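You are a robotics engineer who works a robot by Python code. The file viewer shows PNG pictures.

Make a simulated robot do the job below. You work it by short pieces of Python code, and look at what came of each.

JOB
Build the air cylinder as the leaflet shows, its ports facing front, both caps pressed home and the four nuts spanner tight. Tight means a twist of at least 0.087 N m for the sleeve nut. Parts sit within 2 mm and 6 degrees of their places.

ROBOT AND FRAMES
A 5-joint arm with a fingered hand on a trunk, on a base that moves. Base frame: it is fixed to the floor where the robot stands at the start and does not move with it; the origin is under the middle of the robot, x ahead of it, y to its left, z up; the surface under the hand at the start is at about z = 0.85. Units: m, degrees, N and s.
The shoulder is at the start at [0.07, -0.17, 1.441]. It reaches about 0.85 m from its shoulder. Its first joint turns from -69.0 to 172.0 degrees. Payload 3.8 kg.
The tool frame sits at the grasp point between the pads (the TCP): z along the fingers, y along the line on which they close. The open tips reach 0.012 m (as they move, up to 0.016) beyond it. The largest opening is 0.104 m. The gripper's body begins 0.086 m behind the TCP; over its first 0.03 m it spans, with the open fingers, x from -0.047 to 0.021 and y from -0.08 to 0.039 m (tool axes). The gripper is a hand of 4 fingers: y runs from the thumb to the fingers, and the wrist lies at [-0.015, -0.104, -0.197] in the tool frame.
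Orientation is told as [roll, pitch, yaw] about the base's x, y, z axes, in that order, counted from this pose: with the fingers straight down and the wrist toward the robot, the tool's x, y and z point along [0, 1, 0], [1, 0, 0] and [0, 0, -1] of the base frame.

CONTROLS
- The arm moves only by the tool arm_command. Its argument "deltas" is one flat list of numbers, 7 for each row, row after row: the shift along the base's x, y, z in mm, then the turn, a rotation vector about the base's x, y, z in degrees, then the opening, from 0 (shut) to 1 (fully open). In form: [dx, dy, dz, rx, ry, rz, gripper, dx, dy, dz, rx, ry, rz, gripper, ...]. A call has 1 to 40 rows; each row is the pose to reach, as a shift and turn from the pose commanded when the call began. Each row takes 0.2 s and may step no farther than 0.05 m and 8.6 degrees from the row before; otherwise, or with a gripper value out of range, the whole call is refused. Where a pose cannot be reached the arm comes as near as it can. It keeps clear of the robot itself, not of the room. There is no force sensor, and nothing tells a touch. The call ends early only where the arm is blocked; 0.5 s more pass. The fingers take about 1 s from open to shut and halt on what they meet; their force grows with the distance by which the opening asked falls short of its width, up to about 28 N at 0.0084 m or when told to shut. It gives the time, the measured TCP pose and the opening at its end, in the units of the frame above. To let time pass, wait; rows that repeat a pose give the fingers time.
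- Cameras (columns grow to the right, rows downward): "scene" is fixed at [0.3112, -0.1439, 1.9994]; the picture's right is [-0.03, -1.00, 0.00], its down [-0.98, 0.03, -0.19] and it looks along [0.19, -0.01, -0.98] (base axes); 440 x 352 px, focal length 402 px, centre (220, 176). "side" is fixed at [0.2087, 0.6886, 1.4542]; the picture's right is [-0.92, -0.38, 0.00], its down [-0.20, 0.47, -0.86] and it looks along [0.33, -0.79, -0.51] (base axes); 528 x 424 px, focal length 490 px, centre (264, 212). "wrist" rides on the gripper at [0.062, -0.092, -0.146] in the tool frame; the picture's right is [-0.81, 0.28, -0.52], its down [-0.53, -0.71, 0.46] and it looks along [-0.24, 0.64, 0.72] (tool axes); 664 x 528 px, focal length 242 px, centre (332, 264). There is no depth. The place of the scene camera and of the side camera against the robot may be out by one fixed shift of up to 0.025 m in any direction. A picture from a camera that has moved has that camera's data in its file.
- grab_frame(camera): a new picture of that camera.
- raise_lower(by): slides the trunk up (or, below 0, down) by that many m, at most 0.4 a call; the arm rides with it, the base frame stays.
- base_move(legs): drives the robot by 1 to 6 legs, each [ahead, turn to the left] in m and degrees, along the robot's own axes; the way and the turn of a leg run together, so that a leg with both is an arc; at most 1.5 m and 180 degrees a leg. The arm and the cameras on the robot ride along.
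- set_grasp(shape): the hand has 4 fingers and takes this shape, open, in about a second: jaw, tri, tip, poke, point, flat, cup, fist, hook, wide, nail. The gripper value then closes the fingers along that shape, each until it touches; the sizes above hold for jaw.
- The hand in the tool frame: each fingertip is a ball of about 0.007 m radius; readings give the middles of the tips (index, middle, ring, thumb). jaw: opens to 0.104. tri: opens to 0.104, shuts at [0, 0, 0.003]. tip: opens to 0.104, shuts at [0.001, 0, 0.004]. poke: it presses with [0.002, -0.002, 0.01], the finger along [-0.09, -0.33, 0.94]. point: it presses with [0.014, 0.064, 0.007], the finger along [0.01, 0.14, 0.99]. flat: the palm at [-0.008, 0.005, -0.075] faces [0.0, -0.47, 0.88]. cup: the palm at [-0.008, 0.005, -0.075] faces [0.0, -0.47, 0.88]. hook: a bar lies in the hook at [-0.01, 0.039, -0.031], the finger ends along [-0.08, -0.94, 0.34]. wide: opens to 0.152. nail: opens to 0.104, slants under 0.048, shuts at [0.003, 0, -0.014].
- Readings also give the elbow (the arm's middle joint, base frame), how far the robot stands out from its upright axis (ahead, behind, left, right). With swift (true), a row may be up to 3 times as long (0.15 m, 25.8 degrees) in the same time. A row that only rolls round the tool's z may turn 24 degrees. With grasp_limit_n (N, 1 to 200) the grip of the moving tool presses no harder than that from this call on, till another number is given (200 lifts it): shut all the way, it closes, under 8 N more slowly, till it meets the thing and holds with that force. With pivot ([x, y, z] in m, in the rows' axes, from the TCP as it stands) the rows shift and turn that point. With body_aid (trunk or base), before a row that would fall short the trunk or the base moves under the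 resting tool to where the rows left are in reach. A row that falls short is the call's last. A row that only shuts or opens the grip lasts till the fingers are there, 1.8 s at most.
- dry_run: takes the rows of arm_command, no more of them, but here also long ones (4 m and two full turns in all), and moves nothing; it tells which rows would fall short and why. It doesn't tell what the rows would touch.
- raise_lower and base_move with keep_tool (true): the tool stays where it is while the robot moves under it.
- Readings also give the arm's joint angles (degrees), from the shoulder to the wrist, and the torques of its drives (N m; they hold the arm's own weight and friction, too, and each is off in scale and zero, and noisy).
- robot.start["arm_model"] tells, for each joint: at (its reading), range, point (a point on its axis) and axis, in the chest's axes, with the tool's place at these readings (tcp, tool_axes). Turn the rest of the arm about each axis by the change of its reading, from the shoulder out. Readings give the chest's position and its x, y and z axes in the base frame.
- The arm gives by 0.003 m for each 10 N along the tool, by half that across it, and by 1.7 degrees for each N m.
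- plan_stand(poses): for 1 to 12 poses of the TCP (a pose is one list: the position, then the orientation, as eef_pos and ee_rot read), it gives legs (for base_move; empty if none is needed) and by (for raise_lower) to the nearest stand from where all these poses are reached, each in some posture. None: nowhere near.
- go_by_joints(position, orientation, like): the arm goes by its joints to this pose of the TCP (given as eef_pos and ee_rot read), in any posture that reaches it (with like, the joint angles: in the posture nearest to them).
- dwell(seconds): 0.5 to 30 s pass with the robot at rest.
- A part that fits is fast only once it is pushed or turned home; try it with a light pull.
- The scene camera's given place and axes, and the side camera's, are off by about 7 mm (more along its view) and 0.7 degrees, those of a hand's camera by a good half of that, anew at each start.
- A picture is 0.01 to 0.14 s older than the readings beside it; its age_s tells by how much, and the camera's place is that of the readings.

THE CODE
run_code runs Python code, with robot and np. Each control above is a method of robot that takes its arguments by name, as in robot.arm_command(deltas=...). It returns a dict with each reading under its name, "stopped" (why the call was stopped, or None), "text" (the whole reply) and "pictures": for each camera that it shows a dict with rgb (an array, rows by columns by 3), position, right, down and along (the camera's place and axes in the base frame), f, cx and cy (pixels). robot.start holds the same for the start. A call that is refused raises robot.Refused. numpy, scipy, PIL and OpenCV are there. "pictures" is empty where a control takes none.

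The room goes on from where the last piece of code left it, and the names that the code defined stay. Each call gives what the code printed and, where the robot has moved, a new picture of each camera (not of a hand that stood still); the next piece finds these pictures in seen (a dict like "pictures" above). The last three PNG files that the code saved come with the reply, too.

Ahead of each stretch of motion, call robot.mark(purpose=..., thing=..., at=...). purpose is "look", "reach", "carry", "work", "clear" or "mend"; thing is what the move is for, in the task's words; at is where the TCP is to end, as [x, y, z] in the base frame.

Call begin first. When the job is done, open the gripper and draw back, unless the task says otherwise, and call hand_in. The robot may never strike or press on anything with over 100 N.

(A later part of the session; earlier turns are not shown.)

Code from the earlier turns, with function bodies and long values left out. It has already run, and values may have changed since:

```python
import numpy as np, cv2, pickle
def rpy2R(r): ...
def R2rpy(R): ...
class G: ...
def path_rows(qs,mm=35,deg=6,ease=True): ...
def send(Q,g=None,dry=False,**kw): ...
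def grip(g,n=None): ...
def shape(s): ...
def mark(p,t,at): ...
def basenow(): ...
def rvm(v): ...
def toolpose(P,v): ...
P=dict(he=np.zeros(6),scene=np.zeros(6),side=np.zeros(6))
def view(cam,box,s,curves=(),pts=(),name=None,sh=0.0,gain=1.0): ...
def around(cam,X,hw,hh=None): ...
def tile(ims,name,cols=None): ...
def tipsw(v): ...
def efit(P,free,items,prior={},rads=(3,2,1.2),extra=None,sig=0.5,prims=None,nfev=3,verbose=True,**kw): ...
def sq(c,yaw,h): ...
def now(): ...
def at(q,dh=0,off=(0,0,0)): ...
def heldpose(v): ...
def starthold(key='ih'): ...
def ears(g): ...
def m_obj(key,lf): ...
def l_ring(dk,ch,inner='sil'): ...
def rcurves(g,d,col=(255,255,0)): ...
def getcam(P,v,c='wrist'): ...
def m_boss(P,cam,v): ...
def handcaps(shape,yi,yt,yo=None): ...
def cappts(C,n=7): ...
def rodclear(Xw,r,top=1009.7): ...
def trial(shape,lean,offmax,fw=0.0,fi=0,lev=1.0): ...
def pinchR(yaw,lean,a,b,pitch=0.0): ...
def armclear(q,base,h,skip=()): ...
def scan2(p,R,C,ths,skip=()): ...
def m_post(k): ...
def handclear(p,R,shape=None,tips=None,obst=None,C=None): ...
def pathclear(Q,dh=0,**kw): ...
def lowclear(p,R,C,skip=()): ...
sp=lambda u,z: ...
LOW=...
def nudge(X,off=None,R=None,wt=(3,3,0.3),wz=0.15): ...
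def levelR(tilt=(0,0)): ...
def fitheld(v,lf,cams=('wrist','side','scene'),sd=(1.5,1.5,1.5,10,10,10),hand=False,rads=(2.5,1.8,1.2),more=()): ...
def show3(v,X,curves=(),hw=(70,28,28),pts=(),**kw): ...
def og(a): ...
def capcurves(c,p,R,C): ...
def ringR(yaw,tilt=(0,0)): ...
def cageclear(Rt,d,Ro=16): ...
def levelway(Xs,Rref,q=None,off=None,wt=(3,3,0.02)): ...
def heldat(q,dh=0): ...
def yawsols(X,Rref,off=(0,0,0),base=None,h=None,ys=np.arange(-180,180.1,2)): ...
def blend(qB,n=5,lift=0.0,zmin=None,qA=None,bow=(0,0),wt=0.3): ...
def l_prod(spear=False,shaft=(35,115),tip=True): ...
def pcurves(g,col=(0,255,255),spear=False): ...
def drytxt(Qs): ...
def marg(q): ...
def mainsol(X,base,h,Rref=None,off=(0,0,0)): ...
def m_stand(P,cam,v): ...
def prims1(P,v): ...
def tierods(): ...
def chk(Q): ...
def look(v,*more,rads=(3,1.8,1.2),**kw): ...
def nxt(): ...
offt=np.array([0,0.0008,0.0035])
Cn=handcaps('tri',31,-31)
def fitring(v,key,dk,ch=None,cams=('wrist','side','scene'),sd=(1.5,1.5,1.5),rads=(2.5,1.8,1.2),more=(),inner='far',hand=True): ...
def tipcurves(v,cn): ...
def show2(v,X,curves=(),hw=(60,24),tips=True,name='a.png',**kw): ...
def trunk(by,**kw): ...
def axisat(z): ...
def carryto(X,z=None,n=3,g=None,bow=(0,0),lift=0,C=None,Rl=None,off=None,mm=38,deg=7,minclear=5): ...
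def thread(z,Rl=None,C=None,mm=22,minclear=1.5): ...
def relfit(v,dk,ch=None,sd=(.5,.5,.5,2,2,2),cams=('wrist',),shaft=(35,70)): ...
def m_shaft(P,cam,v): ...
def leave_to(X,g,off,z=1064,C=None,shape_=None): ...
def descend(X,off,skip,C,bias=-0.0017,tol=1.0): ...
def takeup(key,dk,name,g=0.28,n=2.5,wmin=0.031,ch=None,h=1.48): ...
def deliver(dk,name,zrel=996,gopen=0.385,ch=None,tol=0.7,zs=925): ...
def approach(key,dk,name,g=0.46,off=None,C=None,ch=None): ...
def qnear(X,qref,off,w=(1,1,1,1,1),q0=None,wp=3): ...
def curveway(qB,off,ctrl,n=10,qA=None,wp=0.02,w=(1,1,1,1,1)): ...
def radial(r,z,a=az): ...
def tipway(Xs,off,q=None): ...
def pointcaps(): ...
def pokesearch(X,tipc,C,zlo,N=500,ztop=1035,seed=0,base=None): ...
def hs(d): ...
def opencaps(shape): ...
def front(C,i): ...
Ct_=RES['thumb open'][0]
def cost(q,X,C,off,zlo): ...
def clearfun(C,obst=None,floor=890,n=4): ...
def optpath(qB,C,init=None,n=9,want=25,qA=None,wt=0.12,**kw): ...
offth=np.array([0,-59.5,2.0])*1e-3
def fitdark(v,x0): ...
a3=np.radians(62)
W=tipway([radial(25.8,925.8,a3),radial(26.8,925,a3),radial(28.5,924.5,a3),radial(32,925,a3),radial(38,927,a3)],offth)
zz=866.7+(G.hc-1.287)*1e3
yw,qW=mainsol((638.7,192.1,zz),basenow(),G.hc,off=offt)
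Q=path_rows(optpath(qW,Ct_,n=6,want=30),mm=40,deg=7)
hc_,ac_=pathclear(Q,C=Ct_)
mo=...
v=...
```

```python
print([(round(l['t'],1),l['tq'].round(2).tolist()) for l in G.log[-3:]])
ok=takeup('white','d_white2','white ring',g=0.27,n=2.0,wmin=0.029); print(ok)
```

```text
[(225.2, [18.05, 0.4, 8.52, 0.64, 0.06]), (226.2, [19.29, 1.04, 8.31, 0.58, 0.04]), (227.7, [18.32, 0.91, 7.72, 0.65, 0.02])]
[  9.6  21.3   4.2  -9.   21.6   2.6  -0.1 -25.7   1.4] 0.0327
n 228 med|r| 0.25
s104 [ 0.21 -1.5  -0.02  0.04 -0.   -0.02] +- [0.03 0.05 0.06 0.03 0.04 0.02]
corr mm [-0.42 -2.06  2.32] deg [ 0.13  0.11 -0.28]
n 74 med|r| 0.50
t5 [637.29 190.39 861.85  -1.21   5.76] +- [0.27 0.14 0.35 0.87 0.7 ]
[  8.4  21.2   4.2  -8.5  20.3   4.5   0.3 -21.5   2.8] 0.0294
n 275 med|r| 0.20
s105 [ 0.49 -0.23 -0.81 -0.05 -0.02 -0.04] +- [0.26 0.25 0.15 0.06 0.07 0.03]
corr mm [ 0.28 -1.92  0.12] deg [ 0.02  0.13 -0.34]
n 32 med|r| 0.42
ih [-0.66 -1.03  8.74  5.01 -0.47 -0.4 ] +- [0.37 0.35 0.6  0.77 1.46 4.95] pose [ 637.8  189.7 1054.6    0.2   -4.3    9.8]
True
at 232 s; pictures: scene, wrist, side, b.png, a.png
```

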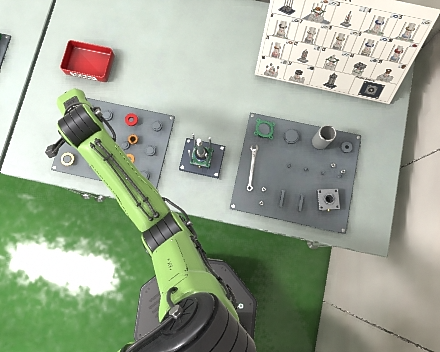

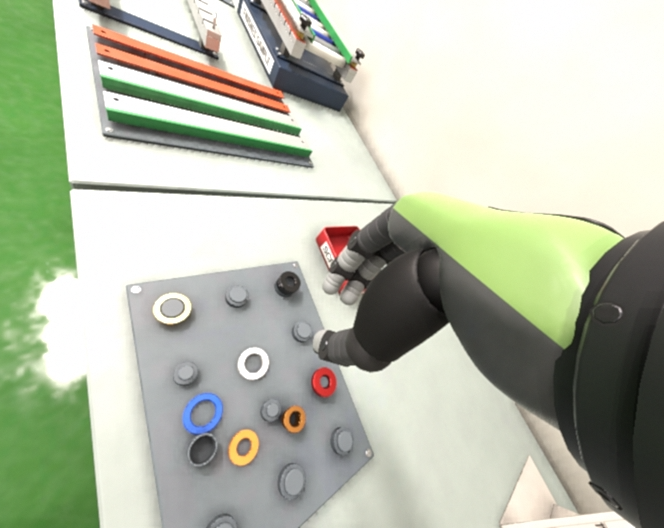

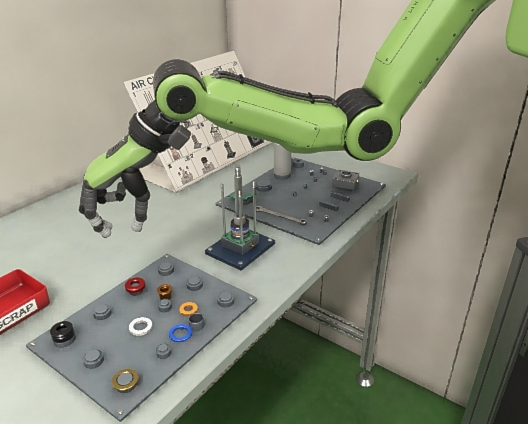

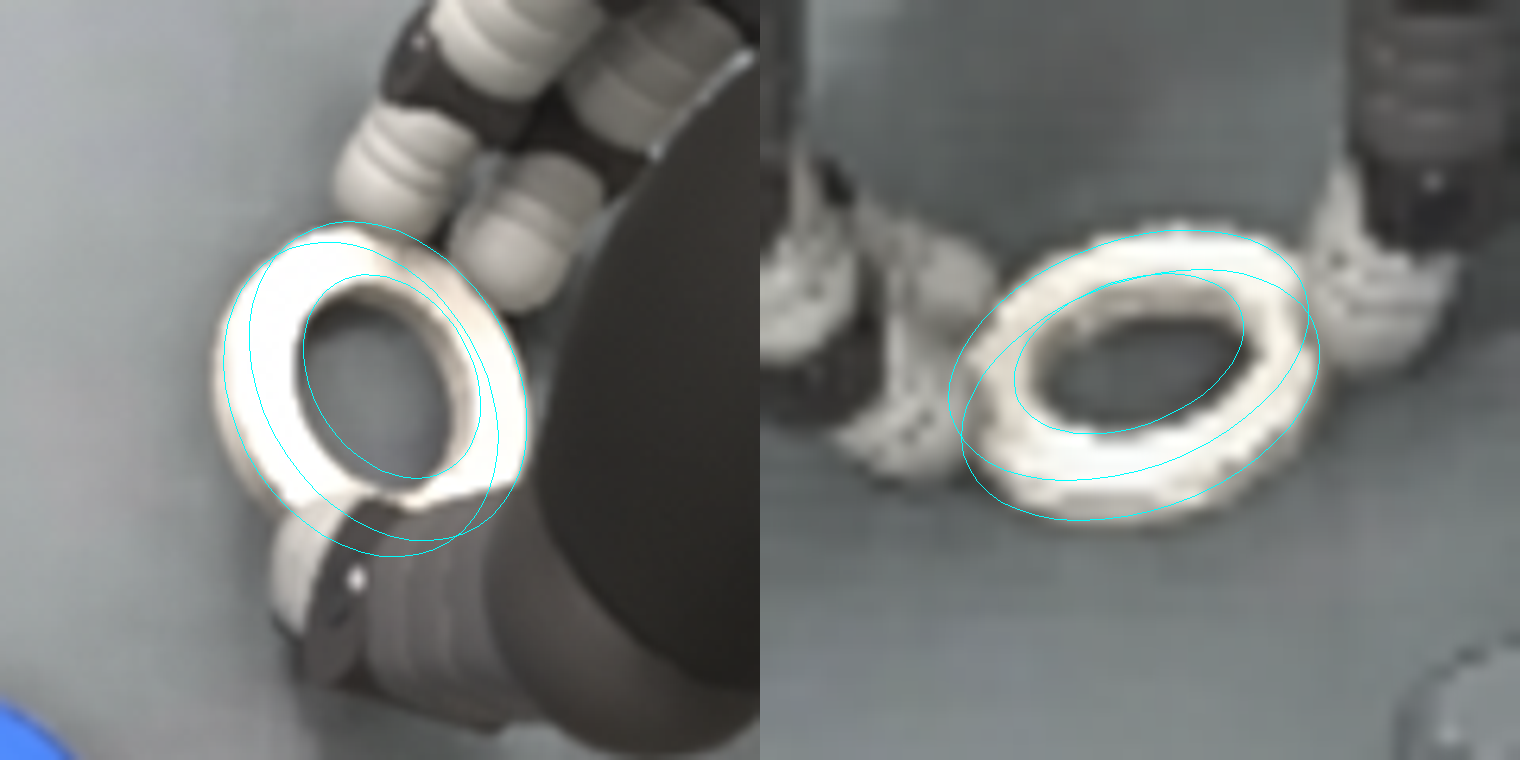

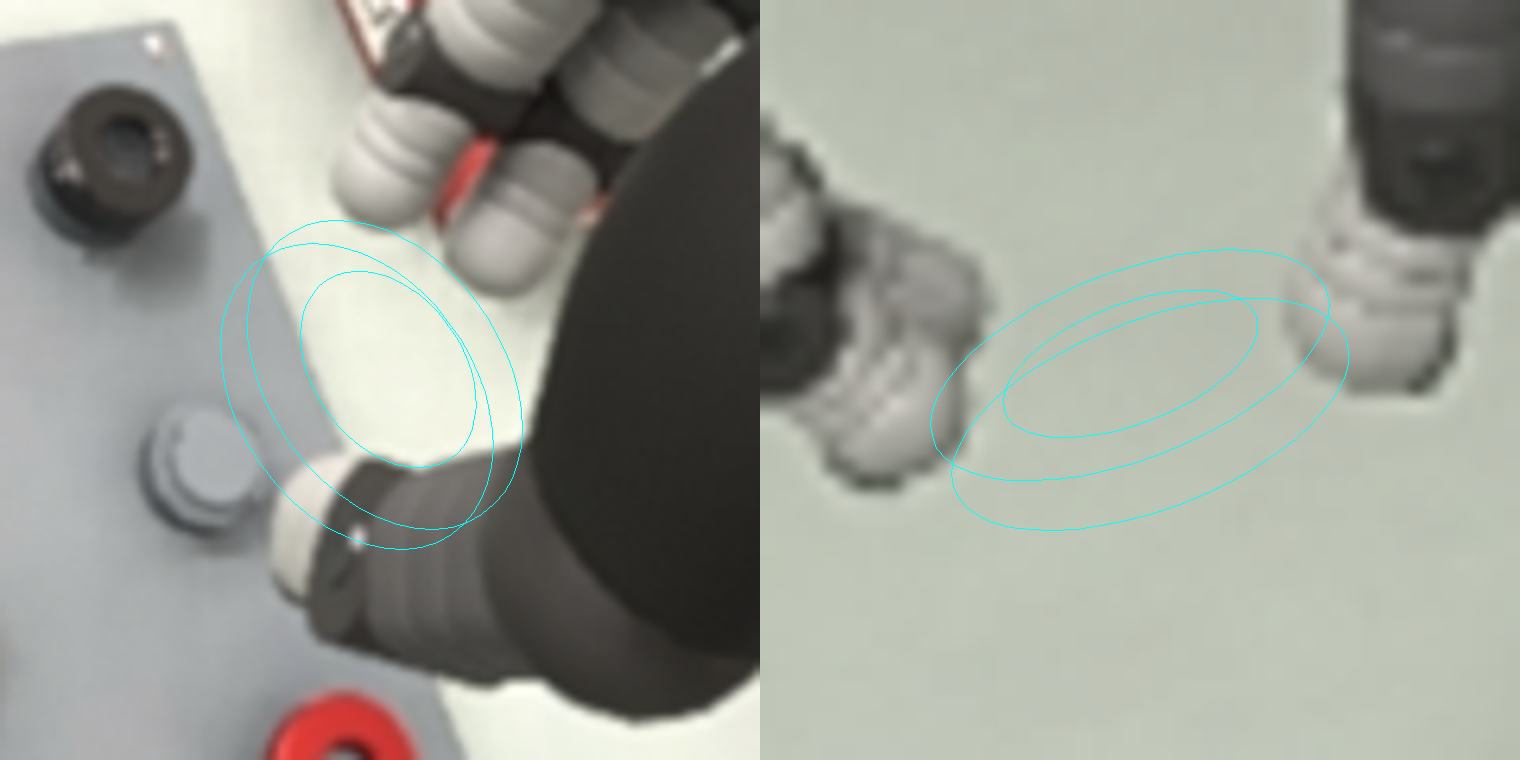

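```python
v=G.v; G.skip=('white',); P['c_white']=np.r_[637.3,190.4,861.8]; fitring(v,'c_white','d_white2',cams=('wrist','side'),sd=(2,2,0.2))
Rt=pinchR(R2rpy(now()[1])[2],0,(0,24,4.3),(0,-25,2.7)); print(R2rpy(Rt))
tg=np.r_[P['c_white'][:2]+[0.3,0.5],865.0]
dh,q=nudge(tg,off=offt,R=Rt); mark('mend','white ring',at(q,dh)); send([q],0.44); tq0=G.tq.copy(); trunk(dh-0.0017); print(G.tq-tq0,G.tips*1e3)
v=look(nxt()); fitring(v,'c_white','d_white2',cams=('wrist','side'),sd=(1,1,0.2)); print((now()[0]+now()[1]@offt)*1e3, tipsw(v)[:,2]*1e3)
show2(v,P['c_white'],rcurves(P['c_white'],P['d_white2'],(255,0,0)),hw=(60,26))
```

```text
n 83 med|r| 0.20
c_white [636.45 189.59 861.84] +- [0.14 0.14 0.17]
[ 0.     -1.8702 30.9474]
nudge: turn [0.01 0.   0.4 ] dz 0.0 miss [-0. -0.]
[-1.64 -0.57 -1.95 -0.03 -0.11] [[  8.2  30.4   4.2]
 [ -9.1  29.7   3.6]
 [-25.   -7.6 -54.7]
 [  0.6 -30.3   3.4]]
n 231 med|r| 0.27
s106 [-0.14 -0.14  0.13  0.03 -0.01 -0.05] +- [0.03 0.05 0.06 0.03 0.05 0.02]
corr mm [-0.41 -1.93  3.99] deg [ 0.07  0.14 -0.26]
n 72 med|r| 0.11
c_white [635.93 189.54 861.79] +- [0.15 0.1  0.16]
[636.0338 190.0889 867.1743] [867.4541 868.0157 925.0451 866.2532]
at 235 s; pictures: scene, wrist, side, a.png
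```

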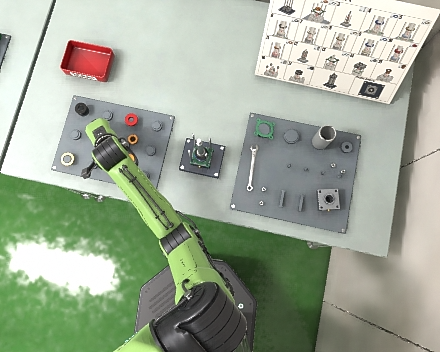

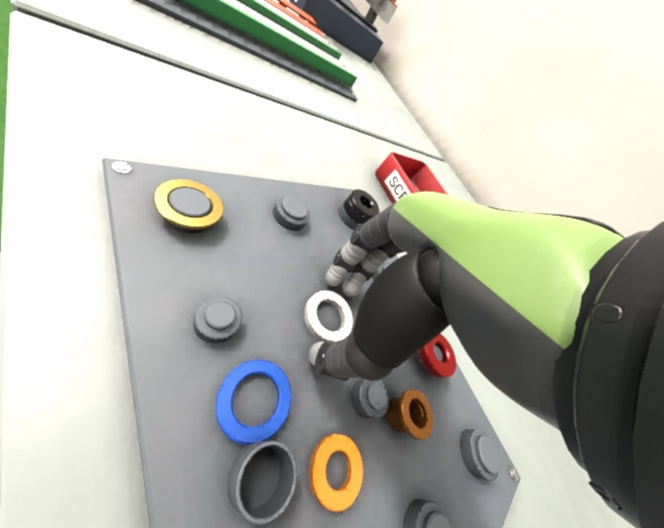

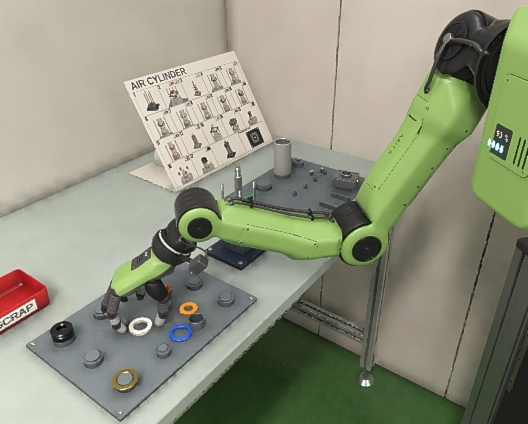

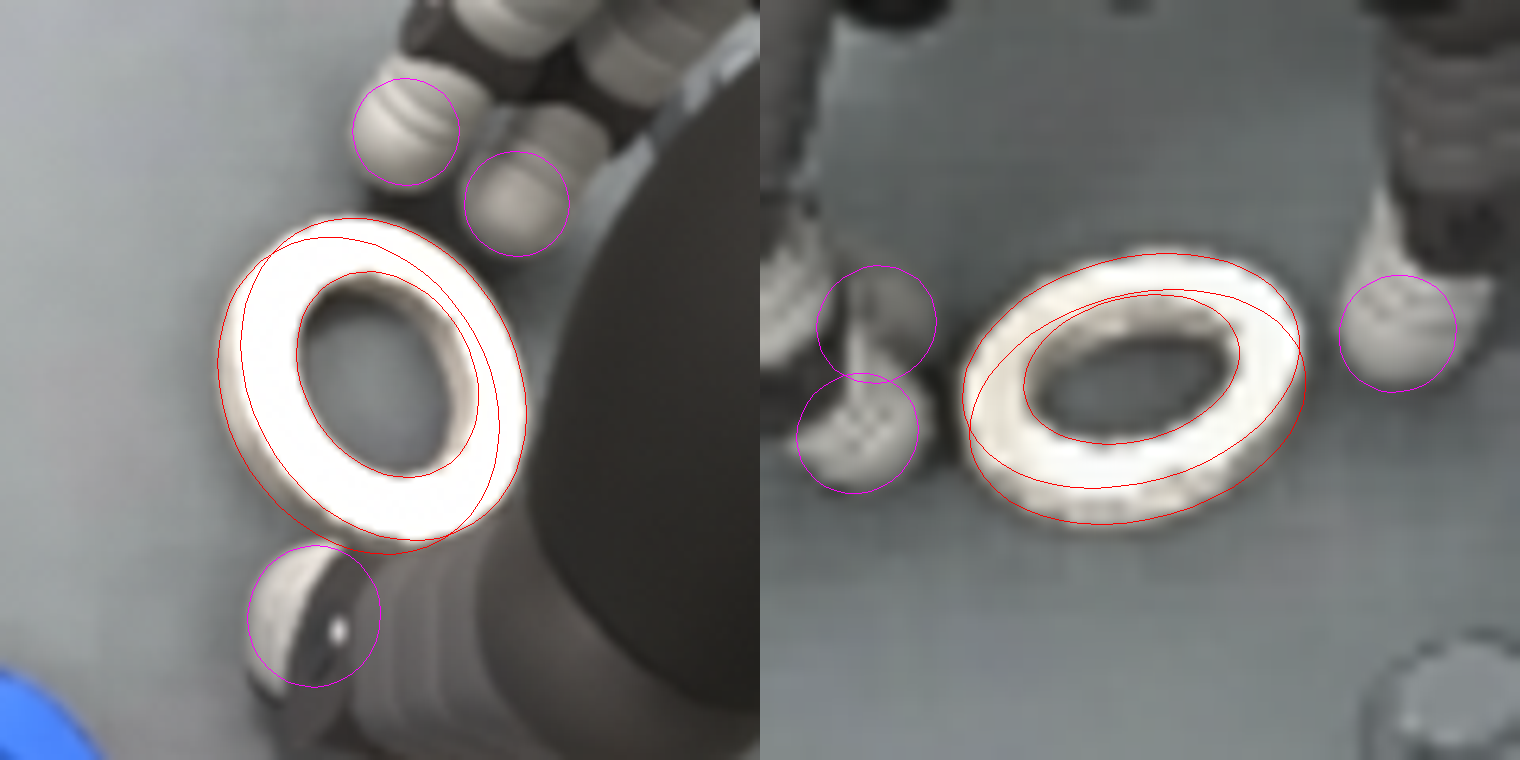

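```python
mark('mend','white ring',now()[0]); grip(0.27,3); print((G.tips*1e3)[[0,1,3]].ravel(),G.w)
v=look(nxt()); print(tipsw(v)[:,2]*1e3)
trunk(0.02); print((G.tips*1e3)[[0,1,3]].ravel(),G.w); v=look(nxt())
show2(v,now()[0]*1e3-[0,0,12],(),hw=(70,30),tips=False)
```

```text
[  8.4  19.2   3.6  -9.3  20.8   2.2   0.1 -25.    2.7] 0.0304
n 229 med|r| 0.27
s107 [-0.31 -0.19  0.23  0.06 -0.03 -0.05] +- [0.03 0.05 0.06 0.03 0.05 0.02]
corr mm [-0.92 -2.03  4.37] deg [ 0.06  0.2  -0.26]
[868.048  869.4742 931.4636 867.5241]
[  8.7  21.2   4.8  -8.5  21.    3.5   0.1 -22.    2.9] 0.0306
n 228 med|r| 0.23
s108 [-0.44 -1.51 -0.28  0.    0.03 -0.09] +- [0.04 0.06 0.06 0.03 0.05 0.02]
corr mm [-0.43 -1.97  1.61] deg [ 0.05  0.2  -0.28]
at 238 s; pictures: scene, wrist, side, a.png
```

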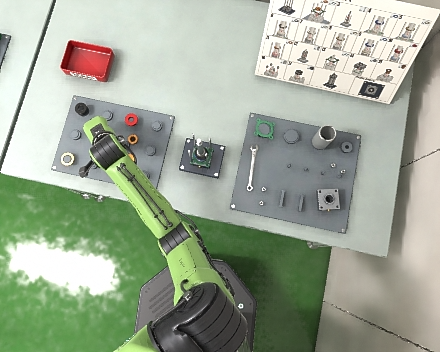

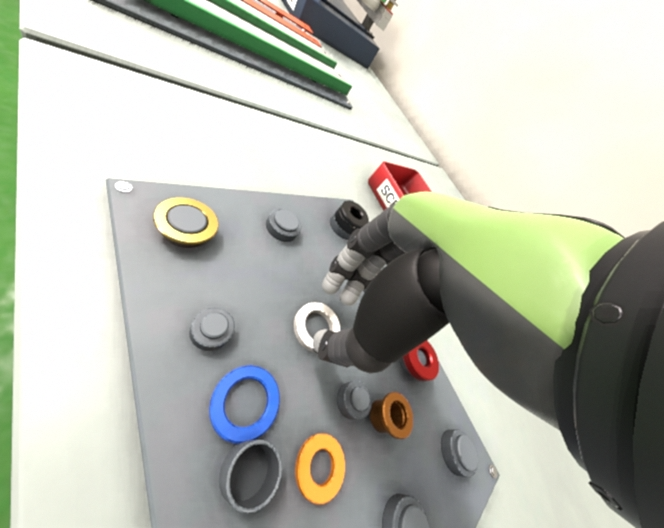

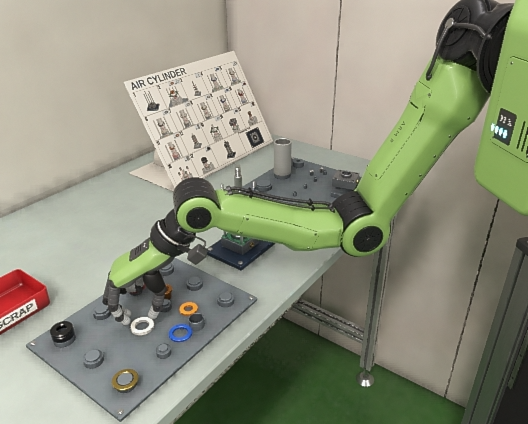

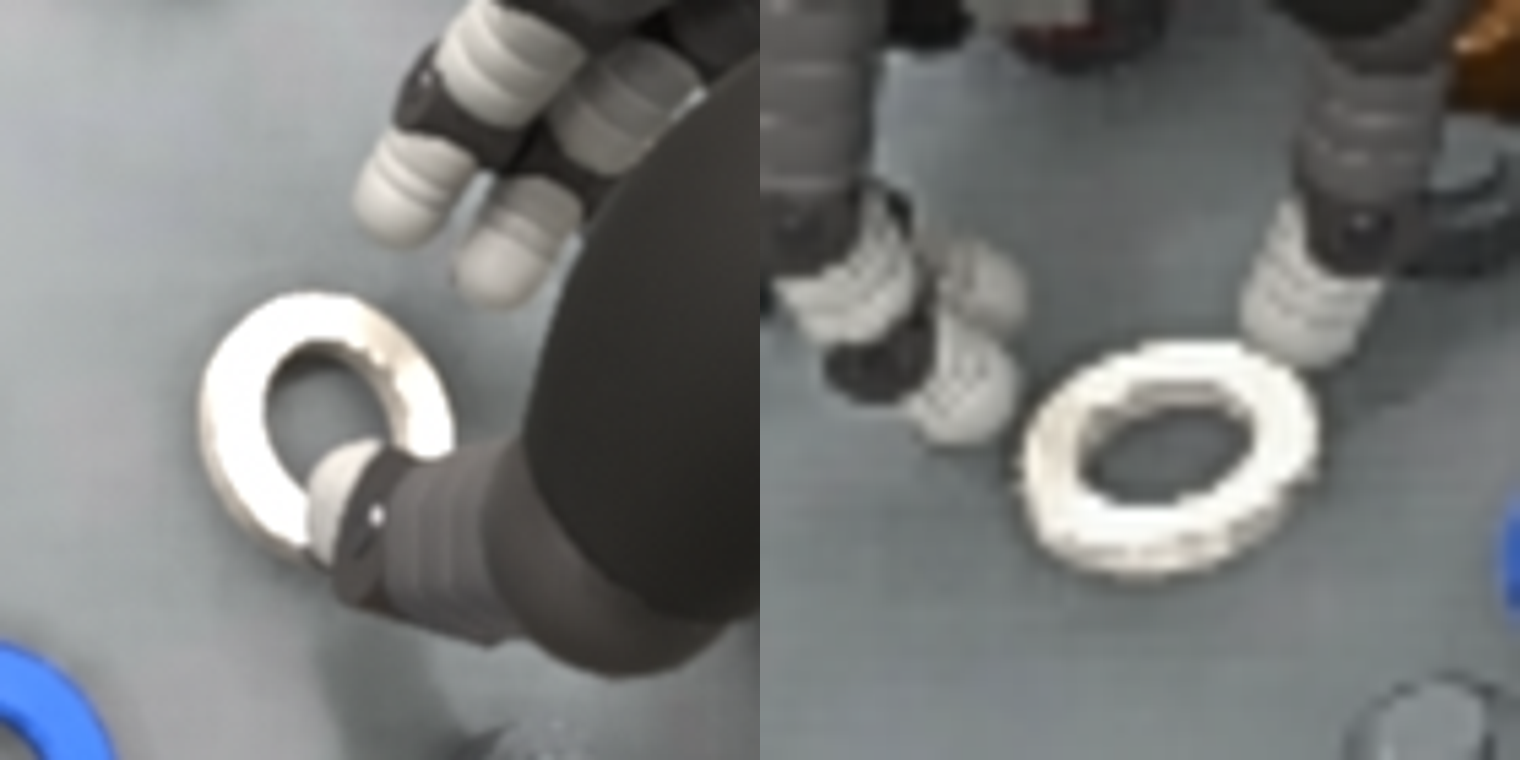

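```python
v=G.v; P['c_white']=np.r_[635,188,861.8]; fitring(v,'c_white','d_white2',cams=('wrist','side'),sd=(3,3,0.2),rads=(4,2.5,1.3))
mark('mend','white ring',now()[0]); shape('nail'); grip(0.45); print(G.tips*1e3,G.w)
v=look(nxt()); fitring(v,'c_white','d_white2',cams=('wrist','side'),sd=(1,1,0.2)); print(tipsw(v)*1e3)
show2(v,now()[0]*1e3-[0,0,8],rcurves(P['c_white'],P['d_white2'],(255,0,0)),hw=(75,34))
```

```text
n 68 med|r| 0.13
c_white [634.15 187.68 861.83] +- [0.15 0.12 0.16]
[[  1.2  30.7 -13.8]
 [ -8.5  -4.1 -46.9]
 [-24.6  -7.2 -55.2]
 [  0.9 -31.  -13.7]] 0.0474
n 233 med|r| 0.24
s109 [ 0.35 -1.25 -0.27  0.02 -0.01 -0.08] +- [0.04 0.06 0.07 0.03 0.05 0.02]
corr mm [-0.31 -1.96  2.13] deg [ 0.07  0.15 -0.27]
n 70 med|r| 0.10
c_white [634.12 187.61 861.84] +- [0.14 0.11 0.16]
[[660.5284 206.3561 903.582 ]
 [634.9955 179.3569 935.5171]
 [640.5164 163.8537 943.6953]
 [608.06   173.959  901.465 ]]
at 240 s; pictures: scene, wrist, side, a.png
```

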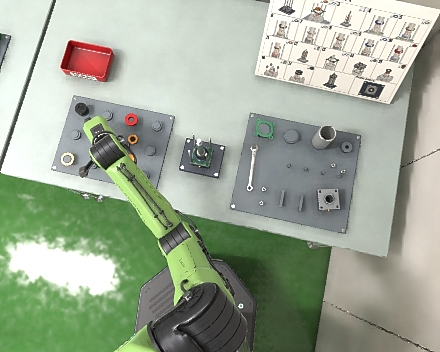

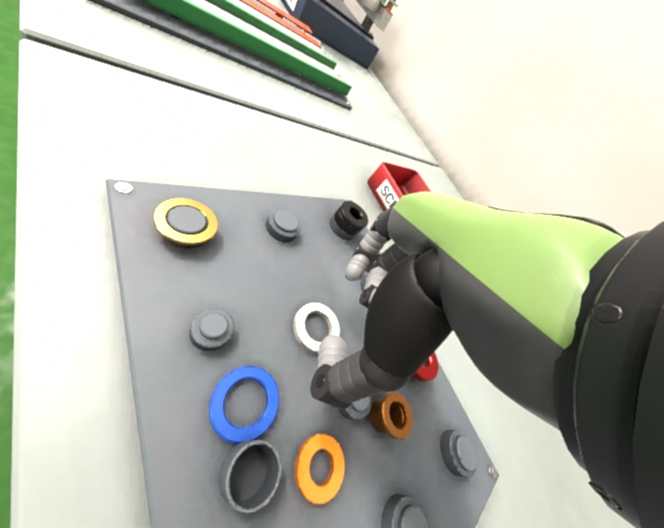

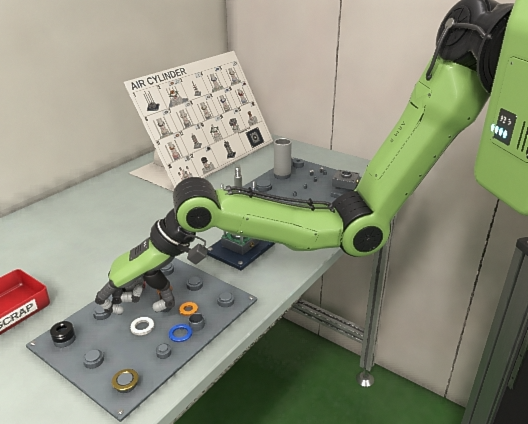

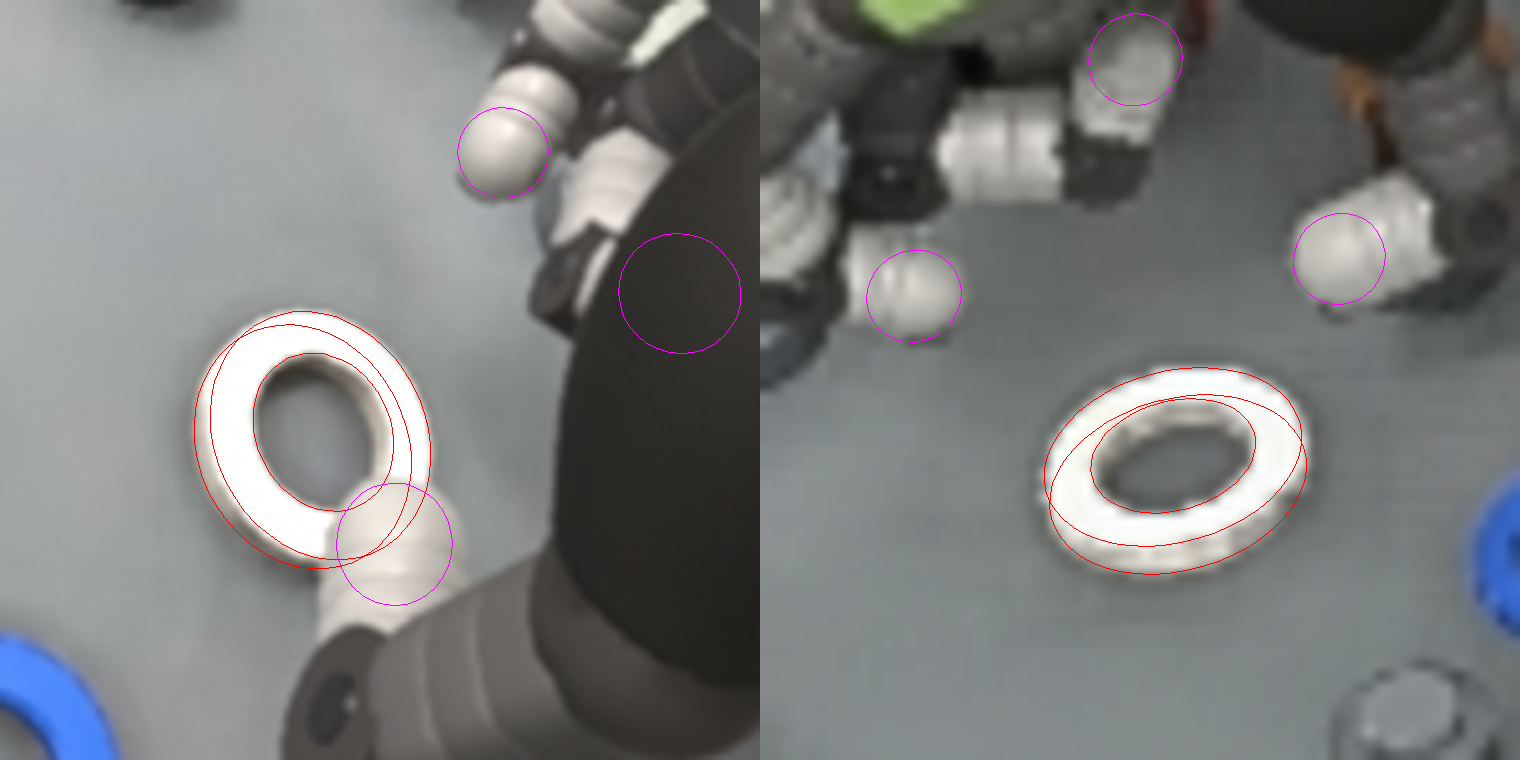

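```python
offn=np.array([1.5,0,-13.7])*1e-3
dh,q=nudge(np.r_[P['c_white'][:2],865.3],off=offn,R=rpy2R([0,0,R2rpy(now()[1])[2]]))
mark('mend','white ring',at(q,dh)); send([q]); tq0=G.tq.copy(); trunk(dh-0.001); print(G.tq-tq0,(G.tips*1e3)[[0,3]].ravel())
v=look(nxt()); fitring(v,'c_white','d_white2',cams=('wrist','side'),sd=(1,1,0.2)); print((now()[0]+now()[1]@offn)*1e3, tipsw(v)[:,2]*1e3)
e=(now()[0]+now()[1]@offn)*1e3-P['c_white']; print(now()[1].T@e)
show2(v,P['c_white'],rcurves(P['c_white'],P['d_white2'],(255,0,0)),hw=(70,30),name='b.png')
if abs((now()[1].T@e)[0])<1.3 and e[2]<5.8:
    grip(0.0,5); print((G.tips*1e3)[[0,3]].ravel(),G.w)
    trunk(0.025); print((G.tips*1e3)[[0,3]].ravel(),G.w); v=look(nxt())
    show2(v,now()[0]*1e3+[0,0,8],(),hw=(70,30),tips=False)
```

```text
nudge: turn [-0.01 -0.   -0.57] dz -0.0 miss [ 0.04 -0.01]
[-0.89  0.35 -0.58  0.1  -0.07] [  1.2  30.7 -13.8   1.  -30.4 -14.7]
n 222 med|r| 0.24
s110 [ 0.45 -0.42 -0.49 -0.1   0.03 -0.02] +- [0.03 0.04 0.05 0.03 0.04 0.02]
corr mm [-0.52 -1.65  3.6 ] deg [ 0.17 -0.16 -0.06]
n 65 med|r| 0.13
c_white [634.12 187.57 861.77] +- [0.15 0.1  0.16]
[633.8436 187.8877 865.7734] [866.0436 899.366  907.2716 866.606 ]
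[ 0.4081 -0.0521 -4.0032]
[  2.5  23.1 -13.6   1.6 -26.4 -15.1] 0.0337
[  2.2  23.4 -12.6   2.9 -24.4 -14.6] 0.032
n 235 med|r| 0.30
s111 [ 0.51 -0.55  0.34  0.01 -0.05 -0.03] +- [0.03 0.05 0.06 0.03 0.05 0.02]
corr mm [-0.87 -2.18  1.6 ] deg [ 0.08 -0.04 -0.11]
at 244 s; pictures: scene, wrist, side, b.png, a.png
```

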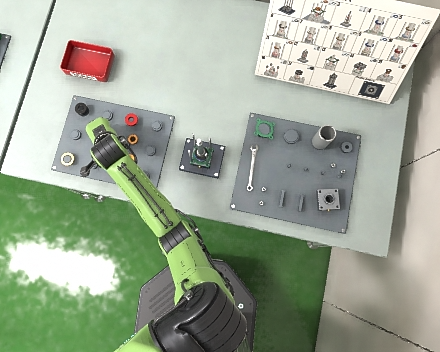

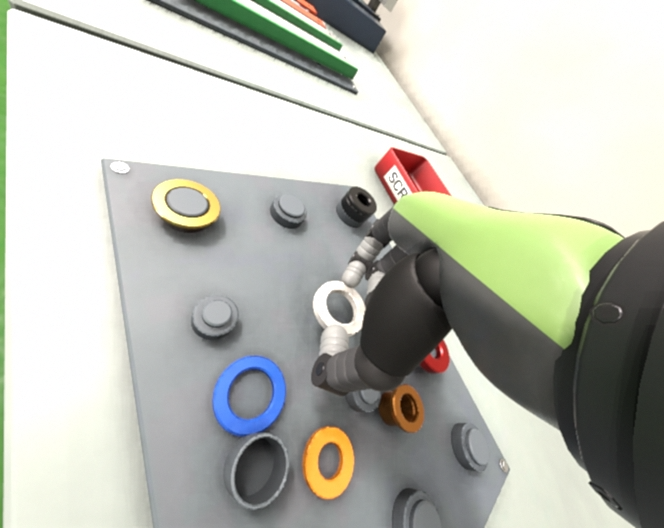

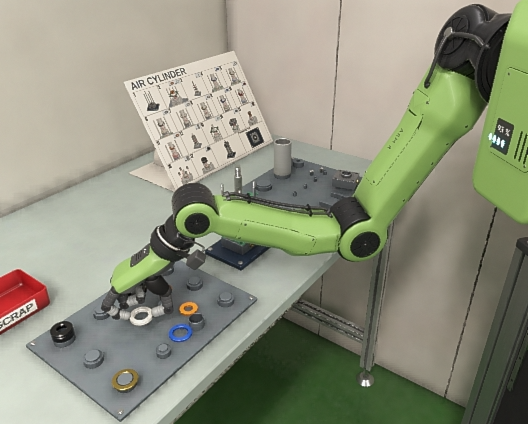

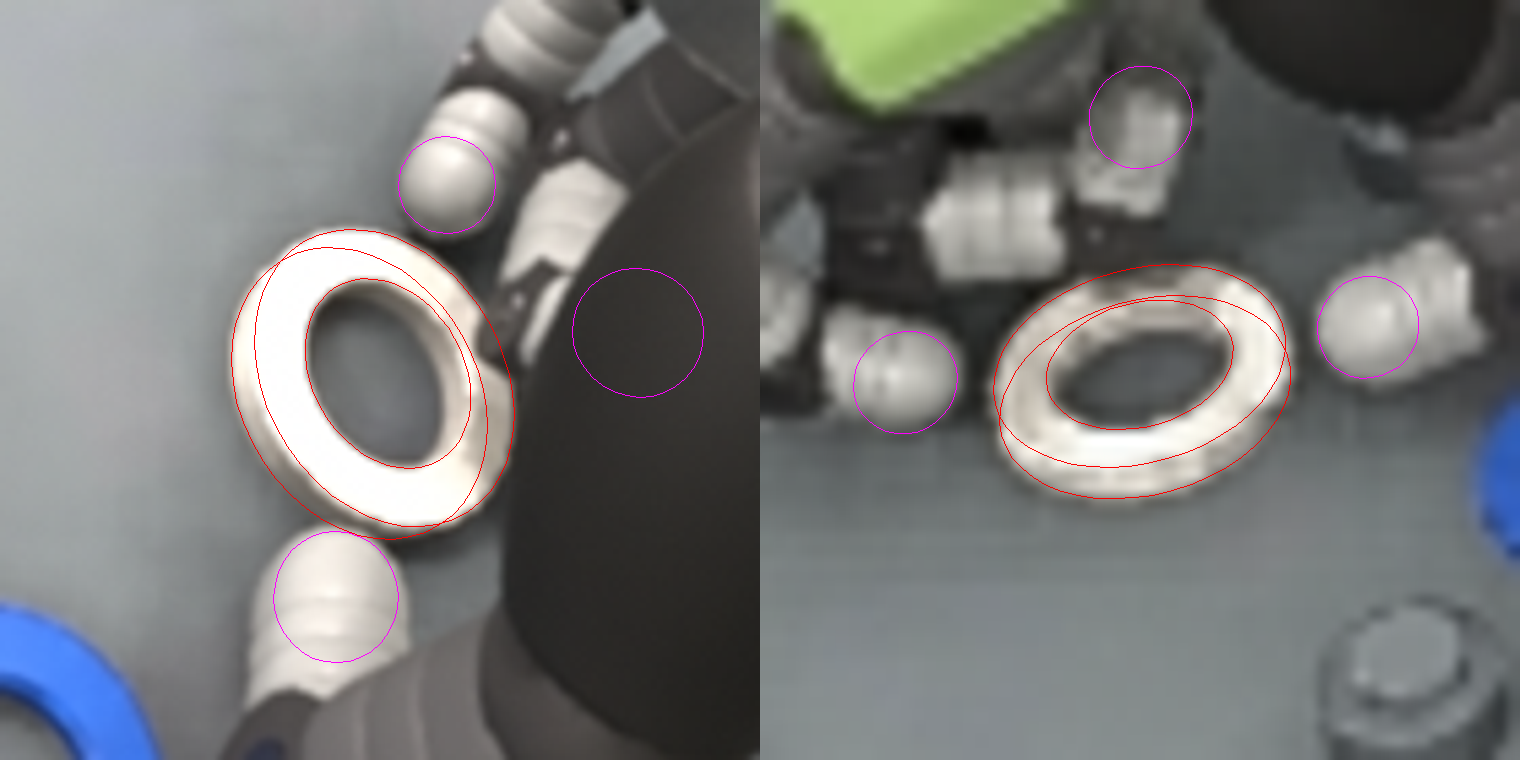

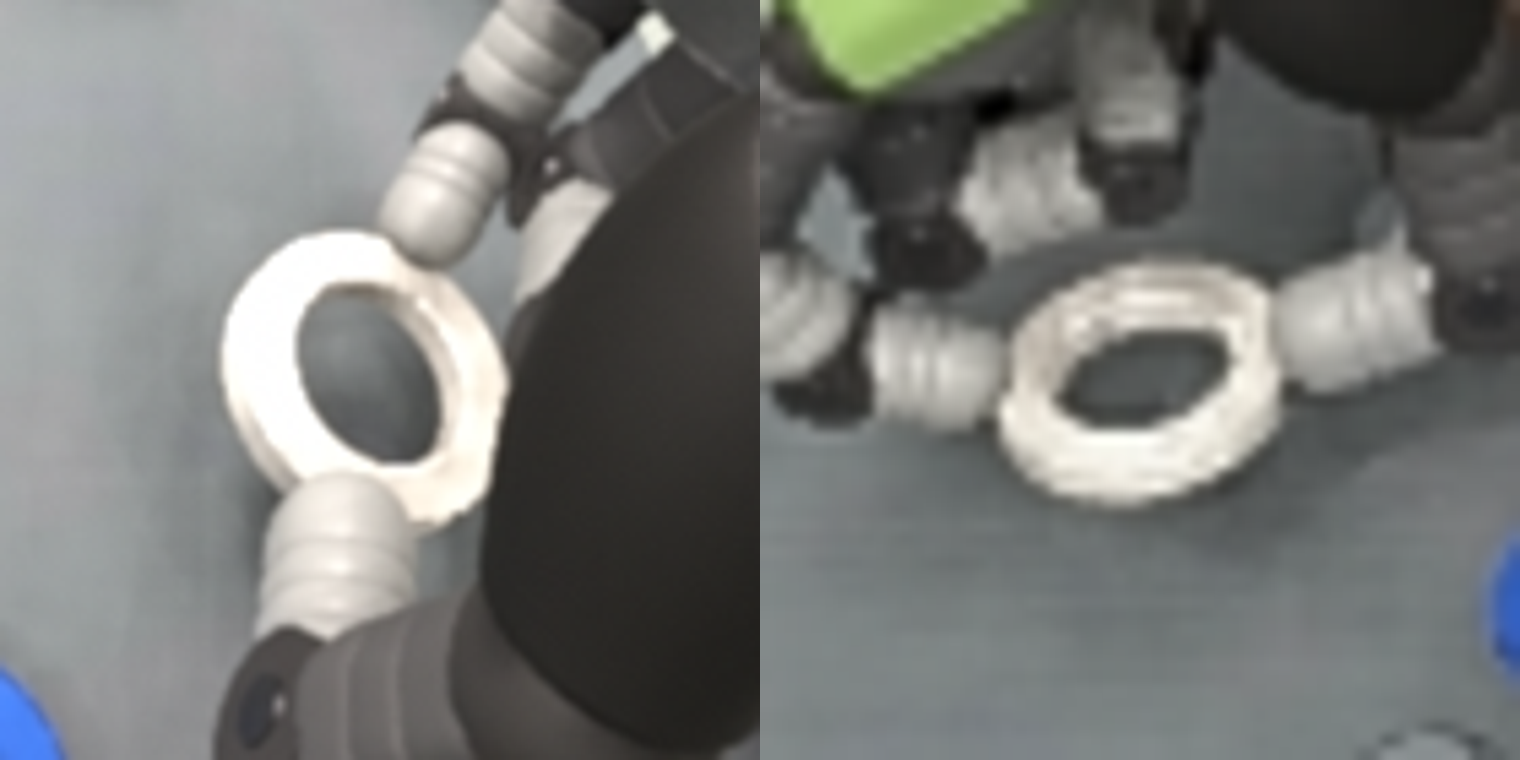

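```python
v=G.v; G.left.discard('white'); G.skip=(); LOW.pop('white',None); print(G.tips*1e3)
p,R=toolpose(P,v); G.ho=np.array([2,-1,-9.5])*1e-3; G.hR=R.T@np.eye(3); starthold()
fitheld(v,l_ring('d_white2',None,'sil'),cams=('wrist','side'),sd=(1.5,1.5,1.5,6,6,6)); hp=heldpose(v)
Cnl=handcaps('tip',24,-24)
ims=[]
for cn,h in (('wrist',75),('side',36)):
    c=getcam(P,v,cn); ims.append(view(c,around(c,hp[:3]*1e-3+[0,0,0.015],h),450/h,curves=rcurves(hp,P['d_white2'],(255,0,0))+capcurves(c,p,R,Cnl[3:9]),gain=1.3))
tile(ims,'a.png')
```

```text
[[  2.2  23.4 -12.6]
 [ -8.1  -3.7 -57.1]
 [-25.6  -5.7 -64.5]
 [  2.9 -24.4 -14.6]]
n 100 med|r| 0.16
ih [ 1.73 -1.04 -9.64  1.19 -2.23 -1.82] +- [0.16 0.18 0.26 0.57 0.61 3.42] pose [632.5 187.1 884.7   1.8  -2.5  -0.2]
at 244 s; pictures: a.png
```

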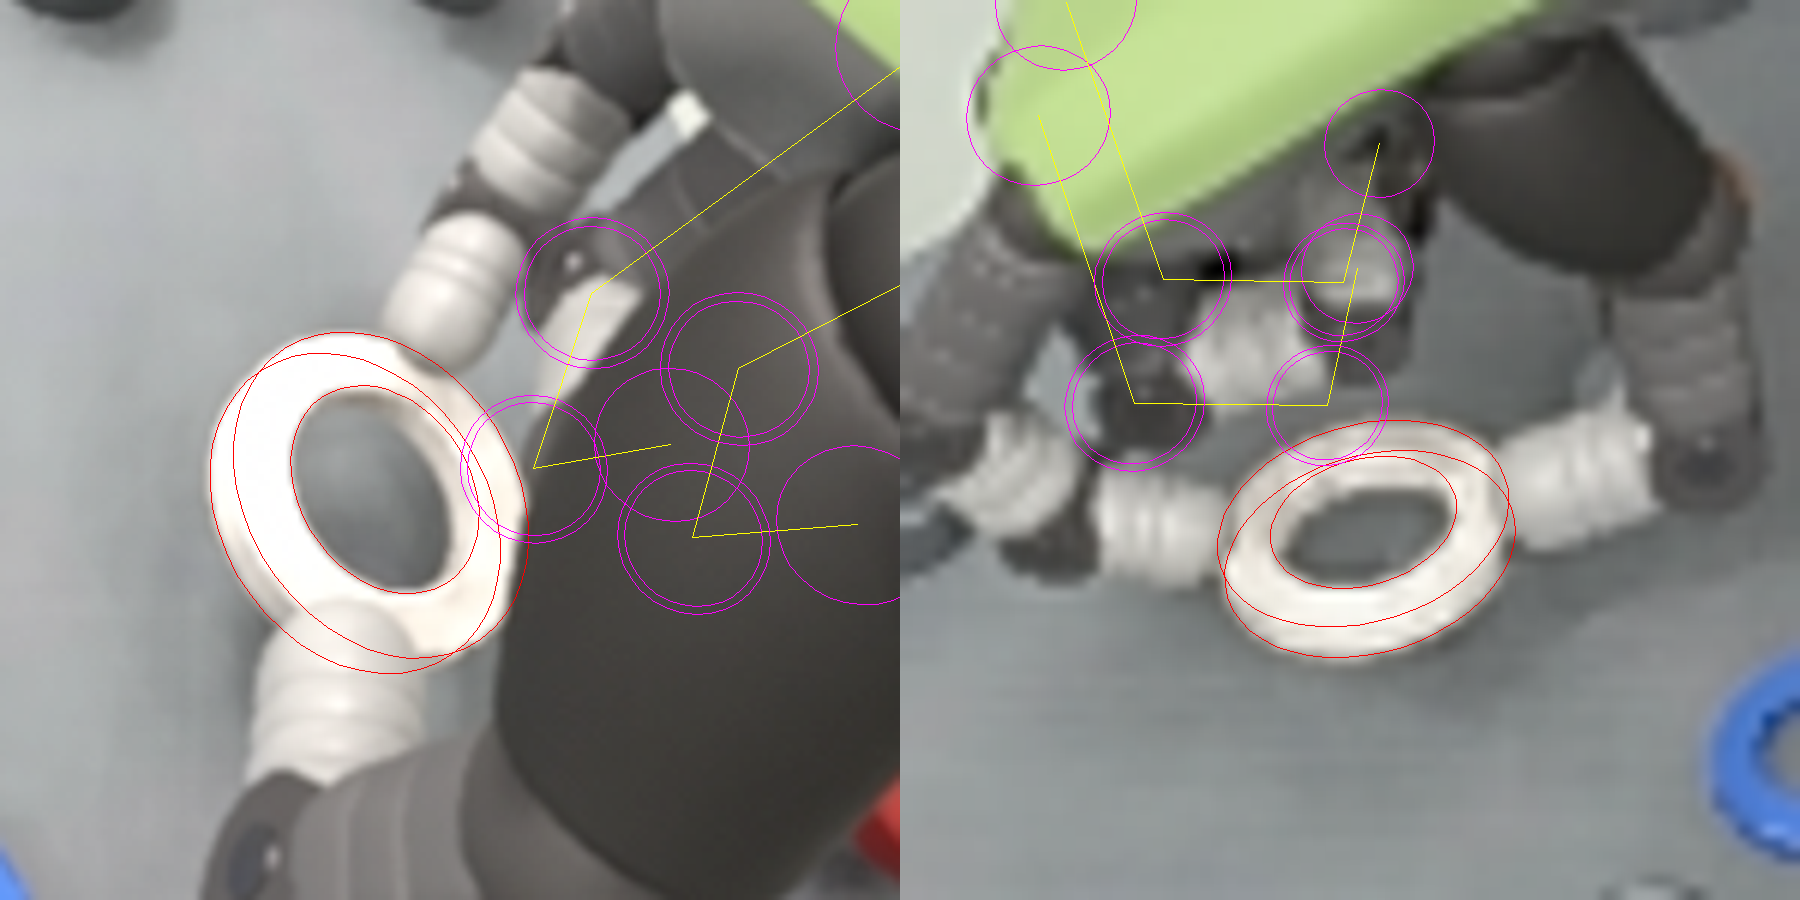

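```python
src='''
def nailcaps(y=24):
    C=handcaps('tip',y,-y); A=lambda *a:np.array(a,float)
    C[0:3]=[(A(2,y,-13.5),A(4,y+14,-16),7),(A(4,y+14,-16),A(8,y+30,-34),8),(A(8,y+30,-34),A(13,33,-76),9)]
    C[9:12]=[(A(2,-y,-14),A(1,-y-21,-19),7.5),(A(1,-y-21,-19),A(0,-y-19,-50),9),(A(0,-y-19,-50),A(0,-23,-85),12)]
    return C
def refitrod(vs,sides=True):
    def mo(P,cam,v): return m_shaft(P,cam,v)
    sd=efit(P,['prod'],[(k,'wrist',mo) for k in vs]+([(vs[-1],'side',mo)] if sides else []),prior=dict(prod=(P['prod'].copy(),[.3,.3,.001,.3,.3])),rads=(2,1.3),prims=lambda P,v:[('c',*e,2.75,890,1010) for e in sq(P['fx'],P['fx'][2],22.45)]); print('rod',P['prod'].round(2),'at 1040',axisat(1040).round(2),'at 933',axisat(933).round(2))
'''
exec(src,globals()); open('lib39.py','w').write(src); Cnl=nailcaps()
mark('carry','white ring',[0.58,-0.096,1.03]); trunk(1.48-G.hc); v=look(nxt()); G.vup=v
fitheld(v,l_ring('d_white2',None,'sil'),cams=('wrist','side'),sd=(.5,.5,.5,2,2,2)); print(G.w)
G.dp=np.array([-0.8,-1.1,0.2])*1e-3; G.dR=rvm(np.array([0.1,0,0]))
if G.w>0.028 and carryto(axisat(1060),n=5,lift=6,C=Cnl):
    v=look(nxt()); refitrod([v]); fitheld(v,l_ring('d_white2',None,'sil'),cams=('wrist','side'),sd=(.5,.5,.5,2,2,2),more=[('s111','wrist'),('s111','side')]); hp=heldpose(v)
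    show2(v,hp,rcurves(hp,P['d_white2'],(255,0,0))+pcurves(P['prod'],(0,255,255)),tips=False,hw=(70,30))
```

```text
n 239 med|r| 0.25
s112 [ 0.46 -1.46 -1.68 -0.15  0.01 -0.07] +- [0.26 0.27 0.16 0.06 0.07 0.04]
corr mm [ 0.12 -1.74  0.35] deg [-0.05 -0.01 -0.15]
n 99 med|r| 0.25
ih [ 1.96 -1.2  -9.81  2.31 -2.73 -1.83] +- [0.13 0.13 0.18 0.49 0.51 2.  ] pose [ 633.3  187.6 1073.3    1.8   -3.7    0.6]
0.032
hand (16.6, 5, 9) low 1055.7 arm (102, 'wrist', 'cage')
miss 0.02 marg 14
n 284 med|r| 0.12
s113 [-0.38 -1.06 -0.4   0.   -0.05 -0.06] +- [0.17 0.12 0.12 0.03 0.05 0.03]
corr mm [-1.   -1.54  2.36] deg [-0.02 -0.03 -0.13]
n 72 med|r| 0.24
rod [580.35 -95.92 907.27  -0.03  -0.12] at 1040 [ 580.08  -95.84 1040.  ] at 933 [580.3 -95.9 933. ]
n 195 med|r| 0.29
ih [ 1.67 -0.98 -9.16  2.33 -3.06 -1.83] +- [0.11 0.13 0.18 0.4  0.43 2.  ] pose [ 580.   -96.6 1061.5  -48.3   -0.4    0.1]
at 249 s; pictures: scene, wrist, side, a.png
```

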